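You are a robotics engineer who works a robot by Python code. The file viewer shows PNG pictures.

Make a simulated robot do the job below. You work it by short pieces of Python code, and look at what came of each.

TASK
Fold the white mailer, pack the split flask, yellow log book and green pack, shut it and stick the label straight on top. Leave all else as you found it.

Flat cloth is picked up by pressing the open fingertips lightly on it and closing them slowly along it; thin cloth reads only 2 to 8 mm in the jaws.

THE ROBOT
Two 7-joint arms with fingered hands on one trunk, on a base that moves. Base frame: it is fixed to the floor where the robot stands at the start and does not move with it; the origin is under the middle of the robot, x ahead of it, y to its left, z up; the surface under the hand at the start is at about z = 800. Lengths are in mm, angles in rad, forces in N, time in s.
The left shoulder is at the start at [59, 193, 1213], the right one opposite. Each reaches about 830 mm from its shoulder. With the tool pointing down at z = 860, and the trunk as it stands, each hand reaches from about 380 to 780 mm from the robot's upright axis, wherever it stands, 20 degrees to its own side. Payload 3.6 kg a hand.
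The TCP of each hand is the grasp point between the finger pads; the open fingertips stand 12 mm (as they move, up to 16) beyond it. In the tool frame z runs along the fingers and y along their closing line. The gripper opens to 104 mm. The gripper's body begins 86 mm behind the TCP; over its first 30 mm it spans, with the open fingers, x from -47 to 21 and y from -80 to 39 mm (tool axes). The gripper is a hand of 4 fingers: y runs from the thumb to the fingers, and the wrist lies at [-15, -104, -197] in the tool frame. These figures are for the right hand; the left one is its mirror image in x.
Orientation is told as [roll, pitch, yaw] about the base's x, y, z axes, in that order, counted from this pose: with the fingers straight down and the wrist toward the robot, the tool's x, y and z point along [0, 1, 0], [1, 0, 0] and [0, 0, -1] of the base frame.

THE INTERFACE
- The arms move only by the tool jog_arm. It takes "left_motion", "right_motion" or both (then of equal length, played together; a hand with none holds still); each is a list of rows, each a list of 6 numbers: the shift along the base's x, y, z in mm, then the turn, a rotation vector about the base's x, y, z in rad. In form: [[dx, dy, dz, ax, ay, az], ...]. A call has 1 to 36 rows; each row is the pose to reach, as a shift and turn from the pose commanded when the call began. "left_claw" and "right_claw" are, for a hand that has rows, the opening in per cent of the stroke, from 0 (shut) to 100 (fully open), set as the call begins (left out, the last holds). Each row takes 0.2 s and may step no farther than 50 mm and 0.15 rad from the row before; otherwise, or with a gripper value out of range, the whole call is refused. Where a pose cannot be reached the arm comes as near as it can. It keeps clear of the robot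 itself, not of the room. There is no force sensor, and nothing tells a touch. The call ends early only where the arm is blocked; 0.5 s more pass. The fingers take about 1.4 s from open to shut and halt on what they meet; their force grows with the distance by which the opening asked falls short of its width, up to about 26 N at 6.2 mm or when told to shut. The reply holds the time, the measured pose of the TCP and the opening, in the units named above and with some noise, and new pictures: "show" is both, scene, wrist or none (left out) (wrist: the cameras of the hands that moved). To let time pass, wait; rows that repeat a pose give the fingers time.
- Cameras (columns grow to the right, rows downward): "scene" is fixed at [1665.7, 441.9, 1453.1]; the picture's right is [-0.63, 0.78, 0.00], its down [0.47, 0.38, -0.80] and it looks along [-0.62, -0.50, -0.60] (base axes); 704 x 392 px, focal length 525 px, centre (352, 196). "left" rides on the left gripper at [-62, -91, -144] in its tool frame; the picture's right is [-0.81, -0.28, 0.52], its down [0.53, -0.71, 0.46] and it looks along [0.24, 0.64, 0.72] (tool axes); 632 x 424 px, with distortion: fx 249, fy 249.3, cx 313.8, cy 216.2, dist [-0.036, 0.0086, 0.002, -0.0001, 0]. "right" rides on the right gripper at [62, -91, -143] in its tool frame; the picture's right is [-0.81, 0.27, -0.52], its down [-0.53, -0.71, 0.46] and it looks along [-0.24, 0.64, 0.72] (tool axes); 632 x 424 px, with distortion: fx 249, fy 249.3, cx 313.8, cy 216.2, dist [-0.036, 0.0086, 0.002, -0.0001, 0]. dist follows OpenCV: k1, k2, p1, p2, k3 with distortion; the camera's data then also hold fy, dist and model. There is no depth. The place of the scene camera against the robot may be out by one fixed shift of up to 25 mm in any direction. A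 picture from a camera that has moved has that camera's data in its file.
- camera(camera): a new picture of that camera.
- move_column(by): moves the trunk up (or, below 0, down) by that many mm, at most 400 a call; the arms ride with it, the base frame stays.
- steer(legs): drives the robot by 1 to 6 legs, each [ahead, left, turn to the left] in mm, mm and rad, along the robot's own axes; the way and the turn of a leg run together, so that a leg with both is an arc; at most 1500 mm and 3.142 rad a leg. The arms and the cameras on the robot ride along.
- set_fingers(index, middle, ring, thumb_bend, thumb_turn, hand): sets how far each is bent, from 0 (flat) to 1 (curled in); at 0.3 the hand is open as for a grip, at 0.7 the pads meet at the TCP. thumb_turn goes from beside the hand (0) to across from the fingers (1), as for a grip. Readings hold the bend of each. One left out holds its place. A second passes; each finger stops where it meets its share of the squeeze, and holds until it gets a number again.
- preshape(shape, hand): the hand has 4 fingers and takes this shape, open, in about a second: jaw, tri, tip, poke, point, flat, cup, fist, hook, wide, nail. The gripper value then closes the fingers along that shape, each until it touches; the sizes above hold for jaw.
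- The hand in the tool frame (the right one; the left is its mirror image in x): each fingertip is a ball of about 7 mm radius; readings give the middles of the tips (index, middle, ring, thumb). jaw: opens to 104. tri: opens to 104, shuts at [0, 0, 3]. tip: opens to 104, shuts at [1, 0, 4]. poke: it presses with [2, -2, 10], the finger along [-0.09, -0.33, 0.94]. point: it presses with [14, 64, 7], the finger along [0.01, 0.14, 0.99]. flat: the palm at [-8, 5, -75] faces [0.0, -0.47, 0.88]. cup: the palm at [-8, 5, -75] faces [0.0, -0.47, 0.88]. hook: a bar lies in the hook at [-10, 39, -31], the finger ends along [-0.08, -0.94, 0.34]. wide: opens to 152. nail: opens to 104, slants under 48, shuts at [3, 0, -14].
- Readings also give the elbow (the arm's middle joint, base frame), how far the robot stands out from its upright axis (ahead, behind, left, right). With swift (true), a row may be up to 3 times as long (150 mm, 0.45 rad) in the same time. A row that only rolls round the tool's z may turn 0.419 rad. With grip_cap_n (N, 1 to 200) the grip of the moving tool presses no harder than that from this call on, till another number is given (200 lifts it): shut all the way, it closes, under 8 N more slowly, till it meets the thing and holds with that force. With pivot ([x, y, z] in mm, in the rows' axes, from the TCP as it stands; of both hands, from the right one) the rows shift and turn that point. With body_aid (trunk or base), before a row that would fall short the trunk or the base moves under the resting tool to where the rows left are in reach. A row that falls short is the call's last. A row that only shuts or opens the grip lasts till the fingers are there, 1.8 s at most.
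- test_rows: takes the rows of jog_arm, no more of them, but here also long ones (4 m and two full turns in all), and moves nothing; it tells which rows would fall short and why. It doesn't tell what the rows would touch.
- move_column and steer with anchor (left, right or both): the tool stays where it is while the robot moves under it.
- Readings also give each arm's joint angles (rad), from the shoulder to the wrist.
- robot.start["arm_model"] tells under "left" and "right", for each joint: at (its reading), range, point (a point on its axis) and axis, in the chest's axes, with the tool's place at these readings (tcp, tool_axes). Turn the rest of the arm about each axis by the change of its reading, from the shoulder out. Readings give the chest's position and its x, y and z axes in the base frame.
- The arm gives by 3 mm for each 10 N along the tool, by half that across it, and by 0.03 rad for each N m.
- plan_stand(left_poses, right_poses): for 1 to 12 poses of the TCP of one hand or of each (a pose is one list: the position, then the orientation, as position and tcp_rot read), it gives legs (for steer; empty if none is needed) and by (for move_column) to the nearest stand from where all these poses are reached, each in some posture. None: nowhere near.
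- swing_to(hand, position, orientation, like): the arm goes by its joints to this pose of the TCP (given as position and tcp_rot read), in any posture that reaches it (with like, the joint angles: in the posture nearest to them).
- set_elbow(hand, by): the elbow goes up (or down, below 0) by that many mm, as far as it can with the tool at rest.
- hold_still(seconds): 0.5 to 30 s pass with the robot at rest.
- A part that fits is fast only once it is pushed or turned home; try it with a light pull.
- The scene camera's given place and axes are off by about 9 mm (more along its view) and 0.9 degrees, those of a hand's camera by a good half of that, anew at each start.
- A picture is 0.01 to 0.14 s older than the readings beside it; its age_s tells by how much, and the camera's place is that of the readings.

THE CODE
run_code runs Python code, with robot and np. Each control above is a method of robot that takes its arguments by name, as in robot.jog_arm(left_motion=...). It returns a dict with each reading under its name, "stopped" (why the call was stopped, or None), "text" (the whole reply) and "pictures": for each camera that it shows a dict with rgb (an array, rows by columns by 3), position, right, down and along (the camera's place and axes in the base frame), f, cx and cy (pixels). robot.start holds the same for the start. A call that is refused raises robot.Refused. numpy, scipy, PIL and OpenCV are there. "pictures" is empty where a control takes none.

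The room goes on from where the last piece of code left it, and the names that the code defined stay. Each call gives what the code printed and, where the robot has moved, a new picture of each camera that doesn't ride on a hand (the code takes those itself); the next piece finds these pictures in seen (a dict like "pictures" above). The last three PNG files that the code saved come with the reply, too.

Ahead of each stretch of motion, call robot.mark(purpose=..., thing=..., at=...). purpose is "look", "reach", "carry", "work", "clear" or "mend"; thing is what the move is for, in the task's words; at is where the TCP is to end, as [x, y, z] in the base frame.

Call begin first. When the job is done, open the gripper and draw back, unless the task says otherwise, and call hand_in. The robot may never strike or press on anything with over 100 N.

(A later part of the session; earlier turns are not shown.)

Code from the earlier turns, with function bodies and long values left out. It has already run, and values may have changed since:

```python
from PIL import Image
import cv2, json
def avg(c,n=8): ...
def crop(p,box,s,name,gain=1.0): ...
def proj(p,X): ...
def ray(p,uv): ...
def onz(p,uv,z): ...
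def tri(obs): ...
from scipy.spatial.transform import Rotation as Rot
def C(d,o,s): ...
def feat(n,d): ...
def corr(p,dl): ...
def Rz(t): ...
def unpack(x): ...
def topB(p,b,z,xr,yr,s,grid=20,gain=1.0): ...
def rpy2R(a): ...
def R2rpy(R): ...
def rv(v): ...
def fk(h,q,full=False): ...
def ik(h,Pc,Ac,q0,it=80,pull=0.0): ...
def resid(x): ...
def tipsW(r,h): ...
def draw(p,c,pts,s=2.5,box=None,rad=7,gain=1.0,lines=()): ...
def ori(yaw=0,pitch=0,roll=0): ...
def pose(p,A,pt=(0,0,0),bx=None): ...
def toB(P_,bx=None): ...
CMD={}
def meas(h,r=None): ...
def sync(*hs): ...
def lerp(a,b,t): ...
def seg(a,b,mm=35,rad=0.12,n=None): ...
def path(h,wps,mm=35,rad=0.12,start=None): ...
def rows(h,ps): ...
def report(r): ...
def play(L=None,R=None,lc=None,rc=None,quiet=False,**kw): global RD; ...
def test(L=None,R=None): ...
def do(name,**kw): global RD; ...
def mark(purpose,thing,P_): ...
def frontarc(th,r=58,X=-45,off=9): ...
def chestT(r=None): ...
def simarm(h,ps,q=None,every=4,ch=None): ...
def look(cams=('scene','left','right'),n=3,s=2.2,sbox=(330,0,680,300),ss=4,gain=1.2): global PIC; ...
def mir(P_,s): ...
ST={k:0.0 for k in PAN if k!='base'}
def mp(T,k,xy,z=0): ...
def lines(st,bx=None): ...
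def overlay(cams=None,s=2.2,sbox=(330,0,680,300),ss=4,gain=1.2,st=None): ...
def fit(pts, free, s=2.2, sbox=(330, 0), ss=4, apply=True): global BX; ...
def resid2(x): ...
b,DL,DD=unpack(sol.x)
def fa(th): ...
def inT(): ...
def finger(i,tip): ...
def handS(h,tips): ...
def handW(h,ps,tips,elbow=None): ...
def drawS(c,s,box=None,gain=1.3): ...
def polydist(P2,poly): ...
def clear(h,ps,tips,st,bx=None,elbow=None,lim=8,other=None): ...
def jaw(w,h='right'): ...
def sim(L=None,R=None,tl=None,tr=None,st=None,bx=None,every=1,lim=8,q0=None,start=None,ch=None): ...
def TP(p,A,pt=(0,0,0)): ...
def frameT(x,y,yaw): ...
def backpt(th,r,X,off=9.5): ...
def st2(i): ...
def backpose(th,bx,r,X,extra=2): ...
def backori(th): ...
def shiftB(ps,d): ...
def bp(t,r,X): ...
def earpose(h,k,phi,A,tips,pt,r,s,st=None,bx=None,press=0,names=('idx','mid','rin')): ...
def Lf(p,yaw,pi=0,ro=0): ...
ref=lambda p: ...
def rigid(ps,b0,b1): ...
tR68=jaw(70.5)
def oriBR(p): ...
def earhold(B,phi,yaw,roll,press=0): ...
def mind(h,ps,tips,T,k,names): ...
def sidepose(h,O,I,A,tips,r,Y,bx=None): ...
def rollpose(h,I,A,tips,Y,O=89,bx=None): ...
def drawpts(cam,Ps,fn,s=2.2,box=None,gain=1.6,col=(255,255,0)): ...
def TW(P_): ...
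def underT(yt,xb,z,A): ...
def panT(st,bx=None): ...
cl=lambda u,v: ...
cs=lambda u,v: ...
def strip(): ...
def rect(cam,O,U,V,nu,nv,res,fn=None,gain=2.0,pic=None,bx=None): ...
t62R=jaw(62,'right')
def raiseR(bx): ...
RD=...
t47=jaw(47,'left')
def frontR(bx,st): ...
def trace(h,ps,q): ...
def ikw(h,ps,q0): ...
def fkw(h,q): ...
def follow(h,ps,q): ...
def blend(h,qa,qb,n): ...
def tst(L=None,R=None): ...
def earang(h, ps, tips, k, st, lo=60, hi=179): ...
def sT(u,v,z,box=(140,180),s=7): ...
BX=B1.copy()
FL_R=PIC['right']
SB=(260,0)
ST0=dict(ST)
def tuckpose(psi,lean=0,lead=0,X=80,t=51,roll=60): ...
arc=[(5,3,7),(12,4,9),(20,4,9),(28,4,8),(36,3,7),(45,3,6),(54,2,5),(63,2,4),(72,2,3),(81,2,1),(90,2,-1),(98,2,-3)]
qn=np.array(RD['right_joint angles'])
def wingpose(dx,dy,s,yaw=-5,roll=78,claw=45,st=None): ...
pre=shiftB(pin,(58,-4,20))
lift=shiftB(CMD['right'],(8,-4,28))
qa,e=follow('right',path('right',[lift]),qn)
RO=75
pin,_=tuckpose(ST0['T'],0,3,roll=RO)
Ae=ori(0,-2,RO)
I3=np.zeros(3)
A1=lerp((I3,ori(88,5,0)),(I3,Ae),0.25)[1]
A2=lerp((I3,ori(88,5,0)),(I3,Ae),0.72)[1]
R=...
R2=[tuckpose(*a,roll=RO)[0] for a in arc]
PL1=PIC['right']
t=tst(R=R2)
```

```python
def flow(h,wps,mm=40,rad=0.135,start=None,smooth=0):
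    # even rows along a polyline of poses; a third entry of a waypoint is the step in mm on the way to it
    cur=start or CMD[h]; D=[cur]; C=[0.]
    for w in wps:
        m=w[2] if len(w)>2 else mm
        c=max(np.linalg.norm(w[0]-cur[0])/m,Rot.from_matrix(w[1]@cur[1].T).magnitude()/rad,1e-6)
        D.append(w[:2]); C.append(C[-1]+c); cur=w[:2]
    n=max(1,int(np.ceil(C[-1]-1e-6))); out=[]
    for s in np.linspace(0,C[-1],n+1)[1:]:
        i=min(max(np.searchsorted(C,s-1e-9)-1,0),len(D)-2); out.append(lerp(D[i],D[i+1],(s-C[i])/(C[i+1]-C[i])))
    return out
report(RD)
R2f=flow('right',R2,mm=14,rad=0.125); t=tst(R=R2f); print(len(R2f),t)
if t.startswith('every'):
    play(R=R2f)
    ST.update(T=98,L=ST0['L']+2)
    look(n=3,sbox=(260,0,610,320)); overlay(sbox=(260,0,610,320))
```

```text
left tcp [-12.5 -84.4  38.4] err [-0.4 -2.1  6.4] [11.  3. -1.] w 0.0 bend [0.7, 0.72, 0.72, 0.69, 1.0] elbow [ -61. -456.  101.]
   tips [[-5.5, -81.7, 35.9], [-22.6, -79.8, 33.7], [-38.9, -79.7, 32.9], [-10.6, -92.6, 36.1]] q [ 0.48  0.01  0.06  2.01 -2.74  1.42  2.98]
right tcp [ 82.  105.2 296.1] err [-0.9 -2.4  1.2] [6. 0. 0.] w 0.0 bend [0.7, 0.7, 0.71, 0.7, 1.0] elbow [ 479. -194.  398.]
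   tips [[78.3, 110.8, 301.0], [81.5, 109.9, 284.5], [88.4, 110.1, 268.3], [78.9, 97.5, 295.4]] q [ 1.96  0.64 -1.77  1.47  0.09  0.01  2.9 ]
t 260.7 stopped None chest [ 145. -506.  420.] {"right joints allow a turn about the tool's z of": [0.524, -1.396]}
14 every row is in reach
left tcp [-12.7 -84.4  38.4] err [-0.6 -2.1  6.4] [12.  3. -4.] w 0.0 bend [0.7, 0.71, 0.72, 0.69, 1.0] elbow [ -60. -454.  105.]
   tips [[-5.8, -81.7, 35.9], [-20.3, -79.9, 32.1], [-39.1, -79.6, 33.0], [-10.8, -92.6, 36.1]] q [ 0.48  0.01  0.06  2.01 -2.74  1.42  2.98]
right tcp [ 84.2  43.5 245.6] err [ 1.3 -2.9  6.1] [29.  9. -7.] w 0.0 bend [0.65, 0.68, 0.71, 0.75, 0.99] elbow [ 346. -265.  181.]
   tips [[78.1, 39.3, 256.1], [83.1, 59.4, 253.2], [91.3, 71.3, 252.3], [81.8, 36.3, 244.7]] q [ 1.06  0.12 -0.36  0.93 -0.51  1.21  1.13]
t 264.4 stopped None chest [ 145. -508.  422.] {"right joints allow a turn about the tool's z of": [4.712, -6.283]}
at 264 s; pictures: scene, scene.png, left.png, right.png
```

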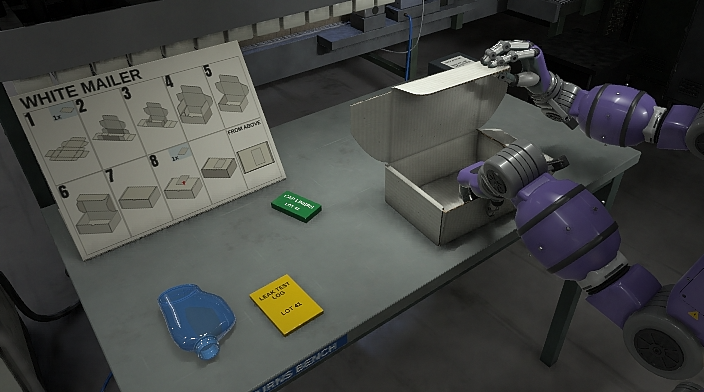

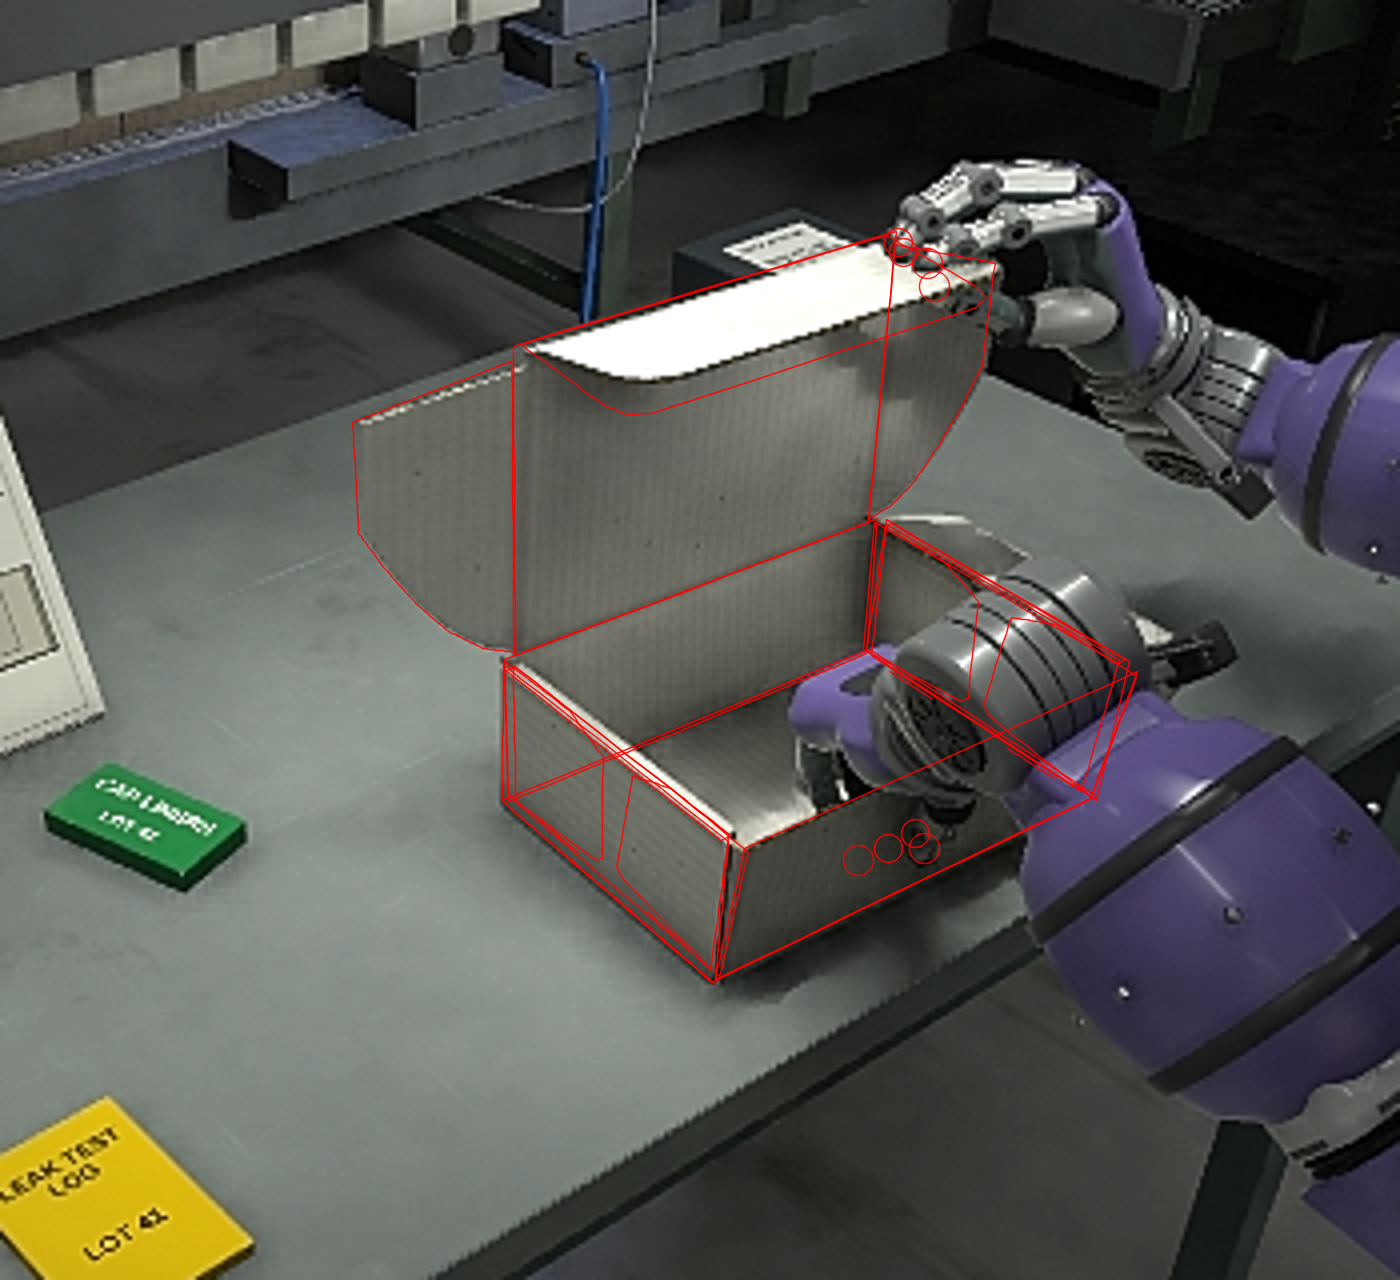

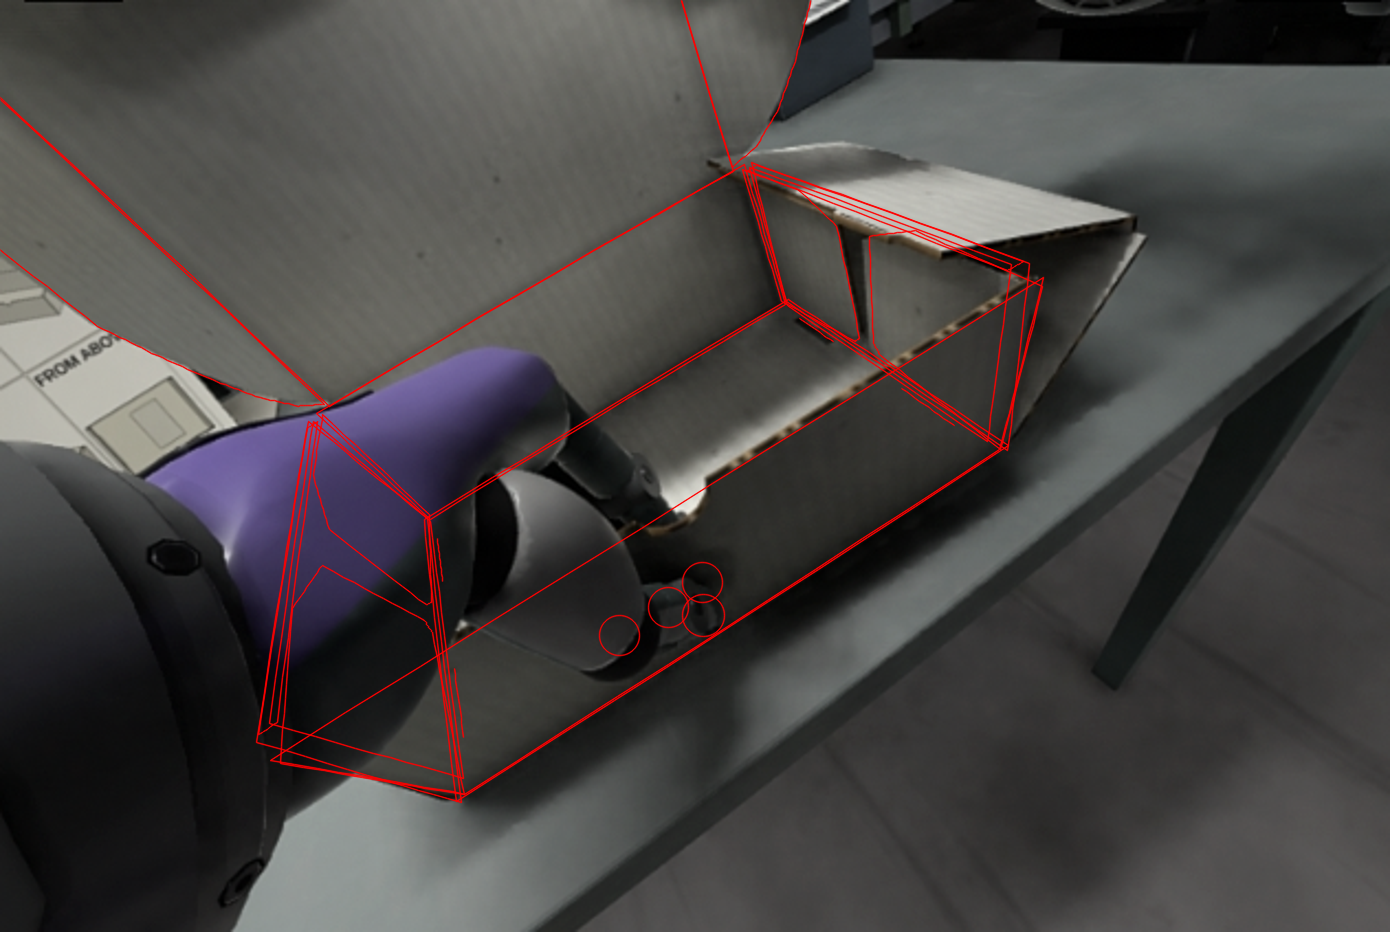

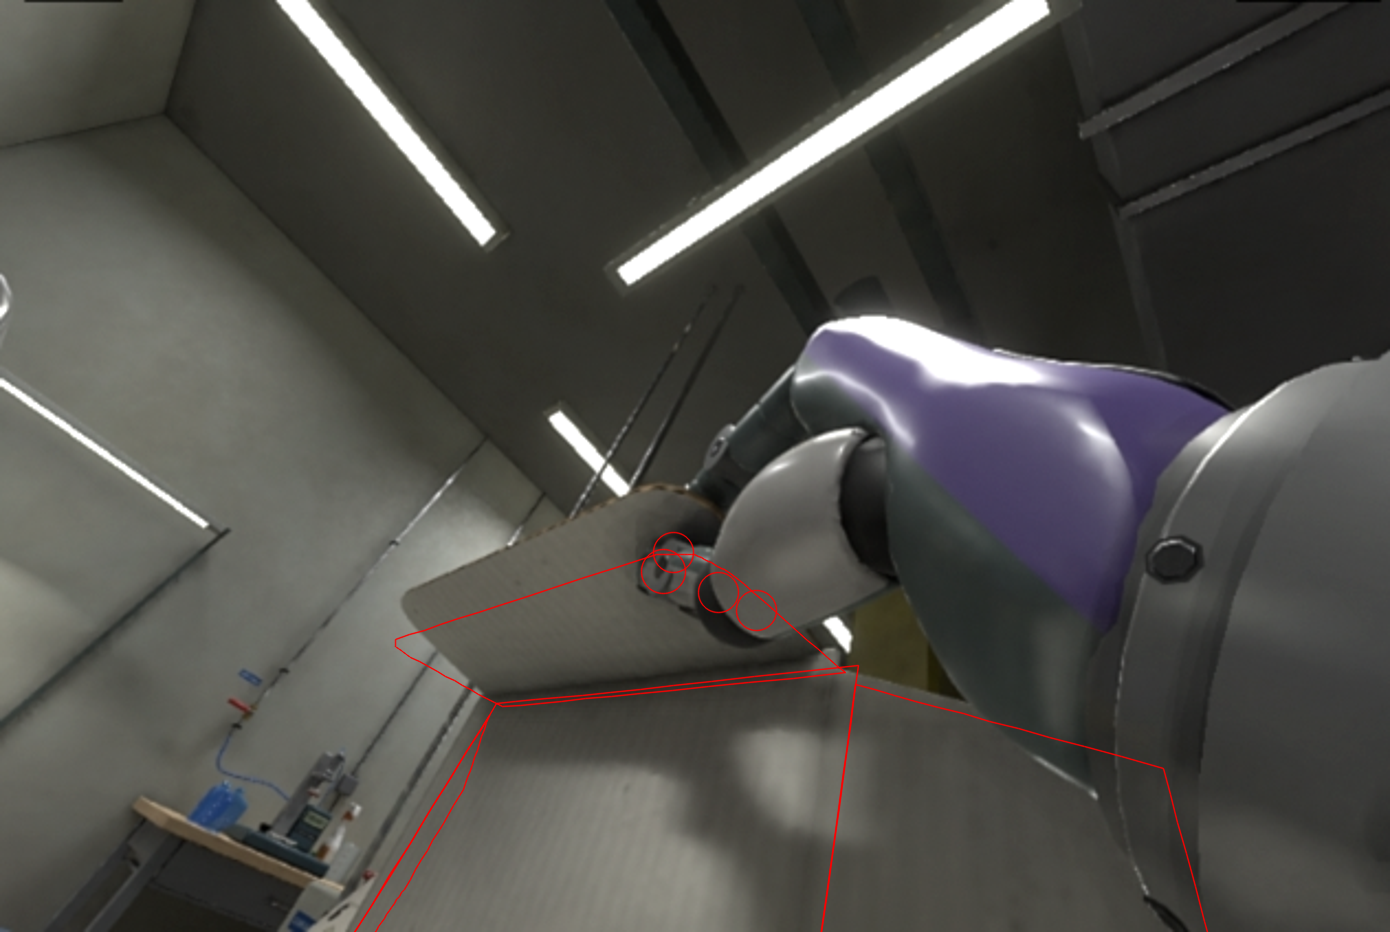

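```python
look(n=8,sbox=(260,0,610,320))
def grid(im,O,res,step=5,fn='a.png',gain=1.5,flipv=True):
    im=(im*gain).clip(0,255).astype(np.uint8).copy()
    for x in range(int(np.ceil(O[0]/step))*step,int(O[0]+im.shape[1]/res),step):
        u=int(round((x-O[0])*res)); im[::8,u]=(255,0,0); cv2.putText(im,str(x),(u+2,12),0,0.4,(255,255,0),1)
    for y in range(int(O[1]//10)*10,int(O[1]-im.shape[0]/res),-10):
        v=int(round((O[1]-y)*res)); im[v,::8]=(255,0,0); cv2.putText(im,str(y),(2,v-2),0,0.4,(255,255,0),1)
    if fn: Image.fromarray(im).save(fn)
    return im
a=grid(rect('left',(95,95,2.4),(1,0,0),(0,-1,0),40,100,9),(95,95),9,fn=None,gain=2.5)
b=grid(rect('right',(-135,95,2.4),(1,0,0),(0,-1,0),40,100,9,pic=FL_R),(-135,95),9,fn=None,gain=1.3)
c=grid(rect('right',(-135,95,2.4),(1,0,0),(0,-1,0),40,100,9,pic=PL1),(-135,95),9,fn=None,gain=1.3)
Image.fromarray(np.hstack([a,b,c])).save('a.png')
for u in ((358.3,148.6),(371.7,157.8),(350,141.7),(393,171)): print(toB(onz(corr(PIC['left'],DL['left']),u,802.4)).round(1))
crop(PIC['left'],(310,50,540,215),6,'b.png',1.7)
crop(PIC['scene'],(375,150,465,255),12,'c.png',1.3)
print(t47,t62R,tR68)
```

```text
[111.1  58.7   2.4]
[111.6  29.9   2.4]
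[112.3  80.9   2.4]
[113.8  -7.1   2.4]
[[ -6.    30.5    6.47]
 [ 11.    30.5    6.47]
 [ 27.    31.5    2.47]
 [ -0.   -31.5    5.47]] [[  6.    38.     6.39]
 [-11.    38.     6.39]
 [-27.    39.     2.39]
 [  0.   -39.     5.39]] [[  6.    42.25   6.12]
 [-11.    42.25   6.12]
 [-27.    43.25   2.12]
 [  0.   -43.25   5.12]]
at 264 s; pictures: a.png, b.png, c.png
```

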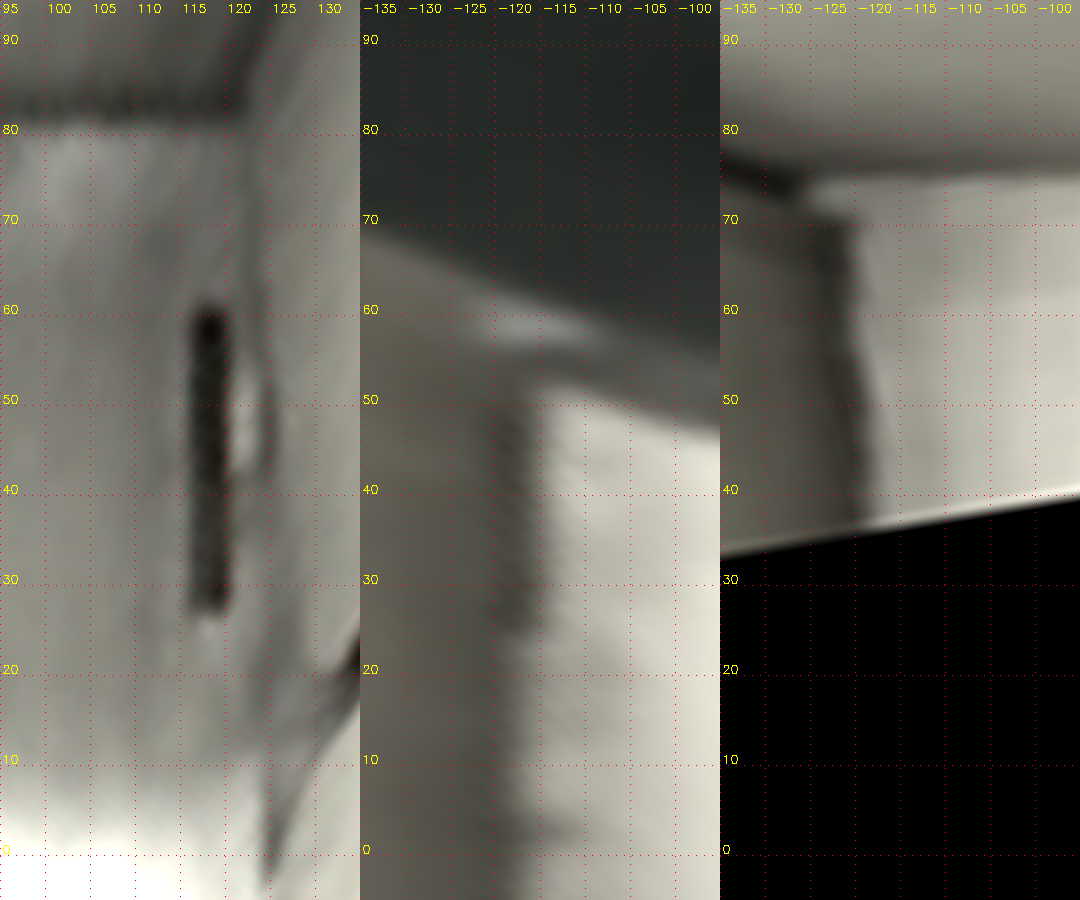

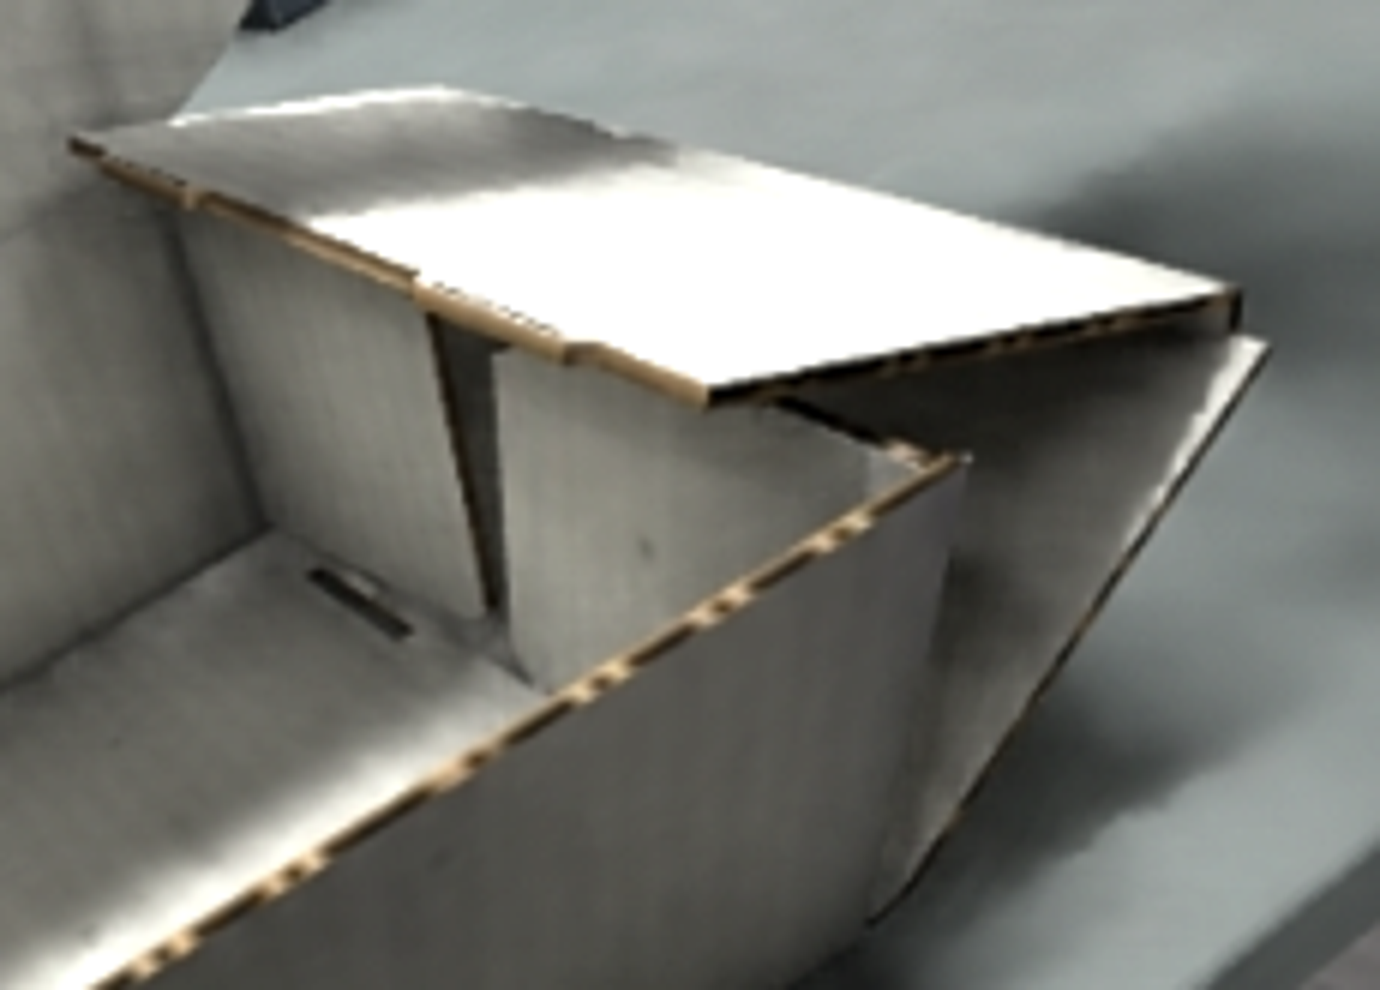

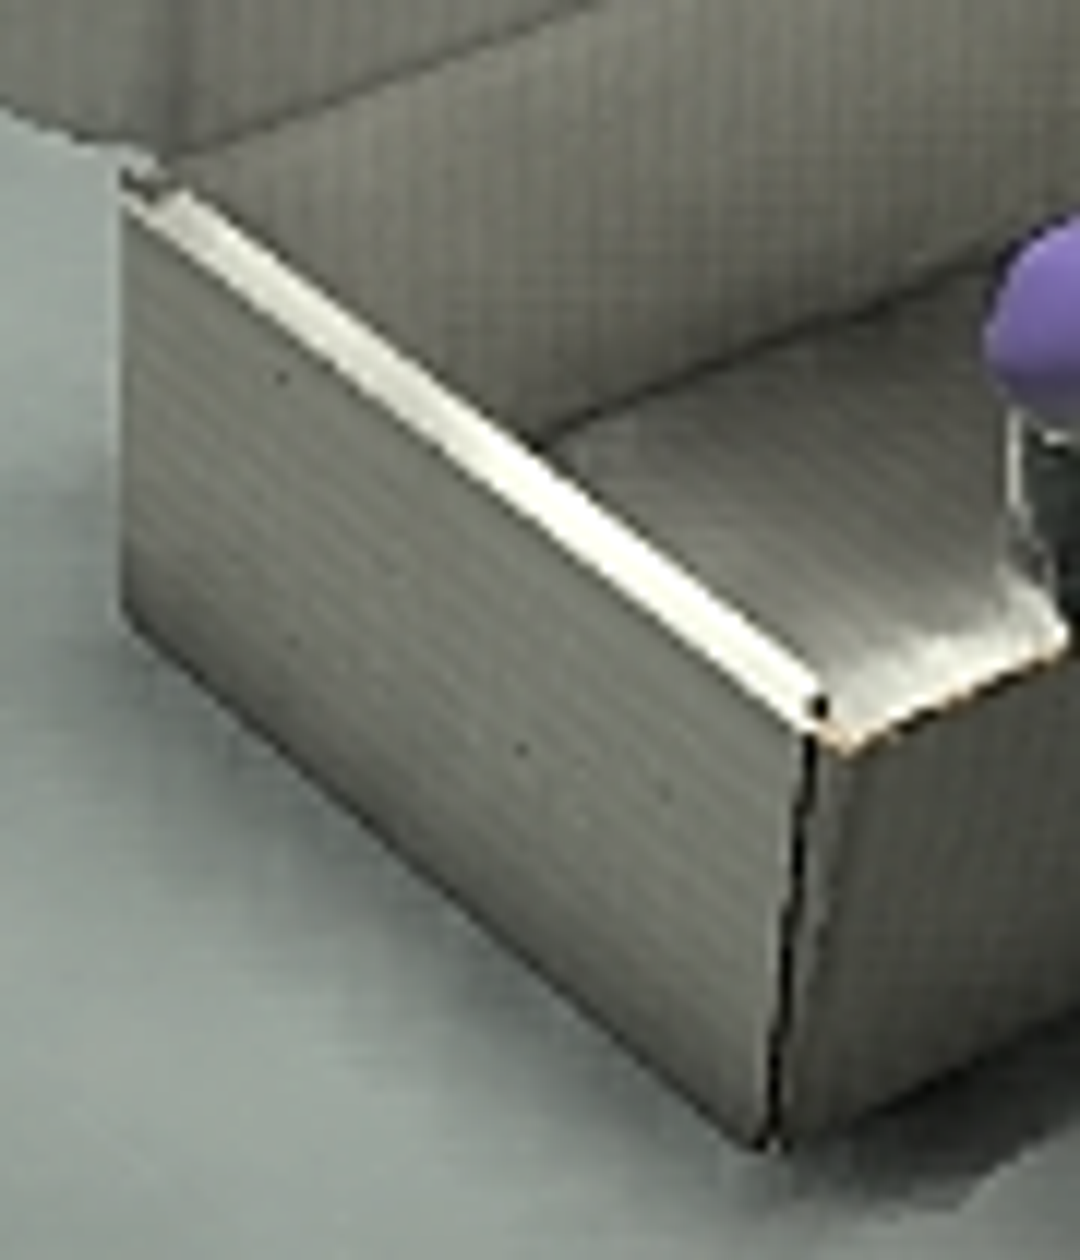

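```python
ST.update(Or=57,Ir=120,T=82)
fit([('left','Ir',(297.5,-75.8),(941,256)),('left','Ir',(215.8,-79.5),(1136,217)),('left','Or',(210,-83),(1146,237)),('left','Ir',(297.5,75.8),(708,163)),('left','Or',(126.3,-83),(1002,447)),
 ('left','L',(116.5,165),(733,170)),('left','L',(-116.5,165),(327,403)),('left','base',(-126.3,-82),(456,796)),('scene','base',(-126.3,-82),(714,980)),('scene','base',(-126.3,82),(502,800)),
 ('scene','L',(-116.5,325),(520,350)),('scene','T',(-96,401.5),(648,378)),('right','T',(-107,397),(403,598)),('right','L',(-116.5,325),(484,697))],['x','y','yaw','Or','Ir','Gr','B','L','T'],sbox=SB)
T=panT(ST)
for k,p in (('Or',(210,0)),('Ir',(215.8,0)),('Ir',(297.5,0))): print(k,toB(mp(T,k,p,-1.2)).round(1))
# left wall: top inner edge against foot, in the earlier right-hand picture
QF=corr(FL_R,DL['right'])
a=grid(rect('right',(-140,60,85.5),(1,0,0),(0,-1,0),40,100,9,pic=FL_R),(-140,60),9,fn=None,gain=1.0)
b=grid(rect('right',(-140,90,85.5),(1,0,0),(0,-1,0),40,100,9,pic=PL1),(-140,90),9,fn=None,gain=1.0)
Image.fromarray(np.hstack([a,b])).save('a.png')
```

```text
{'x': -0.4, 'y': 2.1, 'yaw': 0.1, 'Or': 50.4, 'Ir': 110.6, 'Gr': -11.3, 'B': 85.5, 'L': 5.2, 'T': 78.8} res [0.2 1.2 1.8 0.2 0.8 1.  1.3 0.6 1.4 0.8 1.5 5.5 3.6 0.8]
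Or [179.6   0.   65.8]
Ir [179.1   0.   71.5]
Ir [101.9   0.   98.1]
at 264 s; pictures: a.png
```

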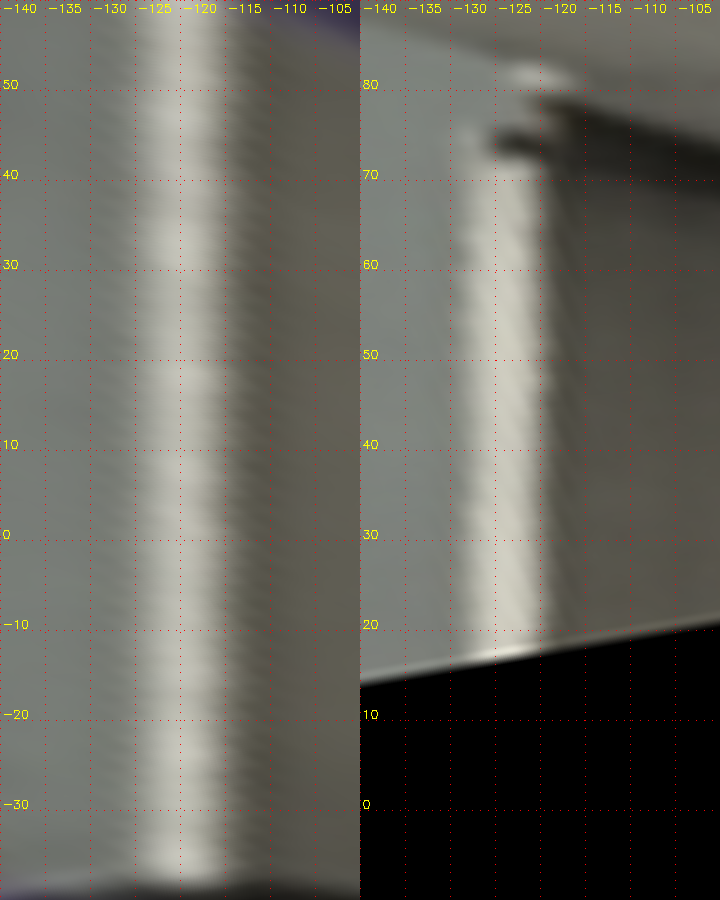

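```python
ST.update(L=4,T=82); ST0=dict(ST0)
tj=jaw(31)
def wallpose(O,pitch,r=73,off=8.7,Y=-20):
    o=np.radians(O); return pose((126.3+r*np.cos(o)+off*np.sin(o),Y,1.2+r*np.sin(o)-off*np.cos(o)),ori(90,pitch,0),tj[3])
rel=[tuckpose(78,2,3,X=82,roll=RO)[0],tuckpose(62,1,5,X=100,roll=RO)[0],tuckpose(55,0,6,X=135,t=58,roll=RO)[0]]
pre=wallpose(50,48,r=98,off=22)
Am=lerp(rel[-1],pre,0.45)
Ra=flow('right',[rel[0]+(20,),rel[1]+(25,),rel[2],(pose((190,15,195),np.eye(3))[0],Am[1]),wallpose(56,48,r=125,off=30),pre+(30,),wallpose(50,45,r=75,off=13)+(20,)],mm=42,rad=0.14)
Os=[52,58,66,74,82,87,89.8]
Rb=[wallpose(O,45-(O-50)*33/40) for O in Os]
Zs=[64,52,40,29,19,11.5]
Rc=[pose((135+0.6*(i>2),-20,z),ori(90,12-0.4*i,0),tj[3]) for i,z in enumerate(Zs)]
print(len(Ra),tst(R=Ra+Rb+Rc))
q=sim(R=Ra,tr=tj,st=lambda i:{**ST,'T':[70,55,45][min(i,2)],'L':0},lim=10)
q=sim(R=Rb,tr=tj,st=lambda i:{**ST,'T':42,'L':0,'Or':Os[i]},q0=q,lim=5)
Is=[123,138,148,154,158,161]
q=sim(R=Rc,tr=tj,st=lambda i:{**ST,'T':42,'L':0,'Or':90,'Gr':0,'Ir':Is[i]},q0=q,lim=5); print(q['right'].round(2))
```

```text
14 every row is in reach
0  R q4=1.0 q6=1.0 {T: idx6:-6o}
1  R q4=1.2 q6=0.9 {T: idx5:-9o}
2  R q4=1.3 q6=0.7 {T: idx5:-8i}
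3  R q4=1.4 q6=0.6 {T: idx6:-3o}
4  R q4=1.4 q6=0.6 {}
5  R q4=1.4 q6=0.7 {}
6  R q4=1.3 q6=0.9 {}
7  R q4=1.2 q6=1.0 {}
8  R q4=1.2 q6=1.1 {}
9  R q4=1.1 q6=1.2 {}
10  R q4=1.1 q6=1.3 {}
11  R q4=1.1 q6=1.3 {}
12  R q4=1.0 q6=1.3 {Ir: mid6:8o}
13  R q4=1.0 q6=1.2 {Or: th5:5o, Ir: idx6:-7o}
0  R q4=1.1 q6=1.2 {Or: th5:-0o, Ir: idx6:-7o}
1  R q4=1.2 q6=1.1 {Or: th5:-0o, Ir: idx6:-7o}
2  R q4=1.2 q6=1.0 {EFr: idx6:-0o, Or: th5:-0o, Ir: idx6:-6o}
3  R q4=1.3 q6=1.0 {EFr: idx6:4i, Or: th5:-0o, Ir: idx6:-5o}
4  R q4=1.3 q6=1.0 {Or: th5:-0o, Ir: mid6:-4o}
5  R q4=1.3 q6=1.0 {Or: th5:-0o, Ir: idx6:-3o}
6  R q4=1.3 q6=1.0 {EFr: th5:3o, Or: th5:-0o, Ir: idx6:-3o}
0  R q4=1.3 q6=1.0 {EFr: th5:3o, Or: th5:-0o, Ir: mid6:-4o}
1  R q4=1.3 q6=1.0 {EFr: th5:3o, Or: th5:-0o, Ir: mid6:-3o}
2  R q4=1.3 q6=1.0 {EFr: th5:3o, Or: th5:-0o, Ir: idx6:-2o}
3  R q4=1.3 q6=0.9 {EFr: th5:4o, Or: th5:1o, Ir: idx6:-3o}
4  R q4=1.2 q6=0.9 {EFr: th5:4o, Or: th5:1o, Ir: idx6:-2o}
5  R q4=1.2 q6=0.9 {base: th6:3i, EFr: th5:4o, Or: th5:1o, Ir: mid6:-1o, table: th6:1}
[ 1.36  0.45 -1.2   1.21 -1.4   0.94  2.05]
at 264 s; pictures: scene
```

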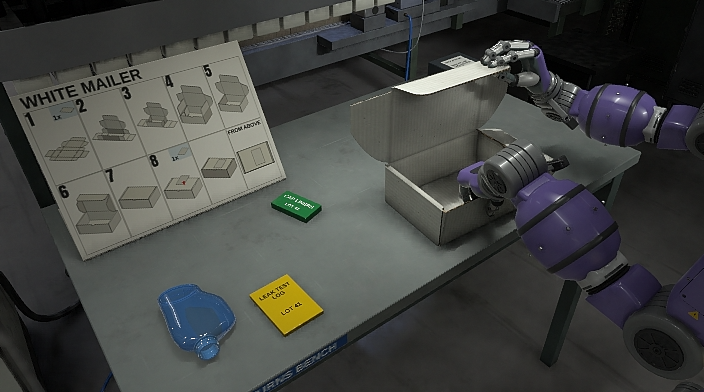

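```python
rel=[tuckpose(80,2,2,X=81,roll=RO)[0],tuckpose(60,1,6,X=90,roll=RO)[0],tuckpose(45,0,12,X=112,t=53,roll=RO)[0],tuckpose(44,0,14,X=140,t=58,roll=RO)[0]]
pre=wallpose(50,58,r=98,off=22)
Am=lerp(rel[-1],pre,0.45)
Ra=flow('right',[rel[0]+(20,),rel[1]+(25,),rel[2],rel[3],(pose((188,20,205),np.eye(3))[0],Am[1]),wallpose(56,58,r=125,off=30),pre+(30,),wallpose(50,57,r=76,off=13)+(20,)],mm=42,rad=0.14)
Os=[52,58,65,72,79,85,89.8]
Rb=[wallpose(O,57-(O-50)*35/40,r=75) for O in Os]
Zs=[66,54,42,30,20,12]; Ps_=[20,17,14,12,11,10]
Rc=[pose((135+0.6*(i>2),-20,z),ori(90,Ps_[i],0),tj[3]) for i,z in enumerate(Zs)]
print(len(Ra),tst(R=Ra+Rb+Rc))
q=sim(R=Ra,tr=tj,st=lambda i:{**ST,'T':[80,72,62,52,44][min(i,4)],'L':0},lim=10)
q=sim(R=Rb,tr=tj,st=lambda i:{**ST,'T':42,'L':0,'Or':Os[i]},q0=q,lim=5)
Is=[118,136,148,155,160,162]
q=sim(R=Rc,tr=tj,st=lambda i:{**ST,'T':42,'L':0,'Or':90,'Gr':-5,'Ir':Is[i]},q0=q,lim=5); print(q['right'].round(2))
def steps(h,R):
    c=CMD[h];o=[]
    for p in R: o.append((np.linalg.norm(p[0]-c[0]),Rot.from_matrix(p[1]@c[1].T).magnitude())); c=p
    return np.max(o,0).round(3)
print(steps('right',Ra+Rb+Rc))
```

```text
14 every row is in reach
0  R q4=1.1 q6=1.0 {T: idx6:5o}
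1  R q4=1.2 q6=0.9 {T: idx6:7o}
2  R q4=1.3 q6=0.7 {T: idx6:7o}
3  R q4=1.4 q6=0.6 {T: idx6:8o}
4  R q4=1.4 q6=0.5 {}
5  R q4=1.4 q6=0.5 {}
6  R q4=1.4 q6=0.7 {}
7  R q4=1.3 q6=0.9 {}
8  R q4=1.2 q6=1.1 {}
9  R q4=1.1 q6=1.2 {}
10  R q4=1.0 q6=1.3 {}
11  R q4=0.9 q6=1.4 {}
12  R q4=0.8 q6=1.4 {}
13  R q4=0.8 q6=1.4 {Or: th6:5o, Ir: idx6:2o}
0  R q4=0.9 q6=1.4 {Or: th6:-0o, Ir: idx6:3o}
1  R q4=1.0 q6=1.3 {Or: th6:-0o, Ir: idx6:3o}
2  R q4=1.1 q6=1.2 {Or: th6:-0o, Ir: mid6:4o}
3  R q4=1.2 q6=1.1 {Or: th6:-0o, Ir: idx6:4o}
4  R q4=1.3 q6=1.0 {Or: th6:-1o, Ir: idx6:5o}
5  R q4=1.3 q6=1.0 {Or: th6:-1o}
6  R q4=1.3 q6=1.0 {EFr: th6:3o, Or: th6:-1o}
0  R q4=1.3 q6=1.0 {EFr: th6:3o, Or: th6:-0o, Ir: idx6:-1o}
1  R q4=1.3 q6=1.0 {EFr: th6:3o, Or: th6:-0o, Ir: idx6:-1o}
2  R q4=1.3 q6=1.0 {EFr: th6:3o, Or: th6:-0o, Ir: mid6:-1o}
3  R q4=1.3 q6=1.0 {EFr: th5:4o, Or: th5:1o, Ir: mid6:-1o}
4  R q4=1.2 q6=0.9 {EFr: th5:4o, Or: th5:1o, Ir: idx6:0o}
5  R q4=1.2 q6=0.9 {base: th6:3i, EFr: th5:4o, Or: th5:1o, Ir: mid6:-0o, table: th6:1}
[ 1.35  0.44 -1.18  1.21 -1.41  0.95  2.05]
[39.14  0.14]
at 264 s; pictures: scene
```

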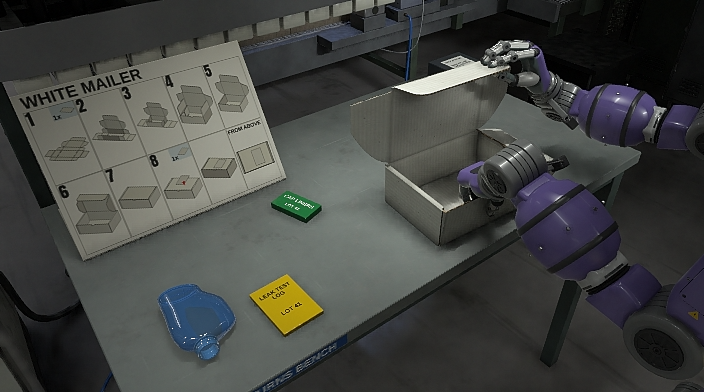

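```python
mark('mend','white mailer right wall',Rb[-1])
ok=play(R=Ra,rc=30)
ST.update(T=42,L=0)
look(n=3,sbox=(260,0,610,320)); overlay(sbox=(260,0,610,320))
```

```text
left tcp [-10.7 -85.4  37.1] err [ 1.  -1.   5.1] [ 9.  2. -6.] w 0.0 bend [0.71, 0.71, 0.72, 0.69, 1.0] elbow [ -57. -456.  102.]
   tips [[-5.3, -82.6, 35.7], [-18.2, -81.8, 32.6], [-36.8, -81.4, 31.6], [-8.9, -93.6, 34.8]] q [ 0.48  0.01  0.06  2.01 -2.74  1.42  2.98]
right tcp [176.6 -21.2  73.2] err [ 0.  -1.2 -0.3] [6. 6. 2.] w 31.4 bend [0.58, 0.58, 0.58, 0.58, 1.0] elbow [ 435. -273.  194.]
   tips [[160.2, -27.2, 90.1], [159.7, -10.3, 90.9], [163.7, 7.8, 92.5], [186.8, -20.7, 51.3]] q [ 1.07  0.43 -0.66  0.83 -0.72  1.4   1.26]
t 267.7 stopped None chest [ 145. -510.  420.] {"right joints allow a turn about the tool's z of": [2.443, -0.524]}
at 268 s; pictures: scene, scene.png, left.png, right.png
```

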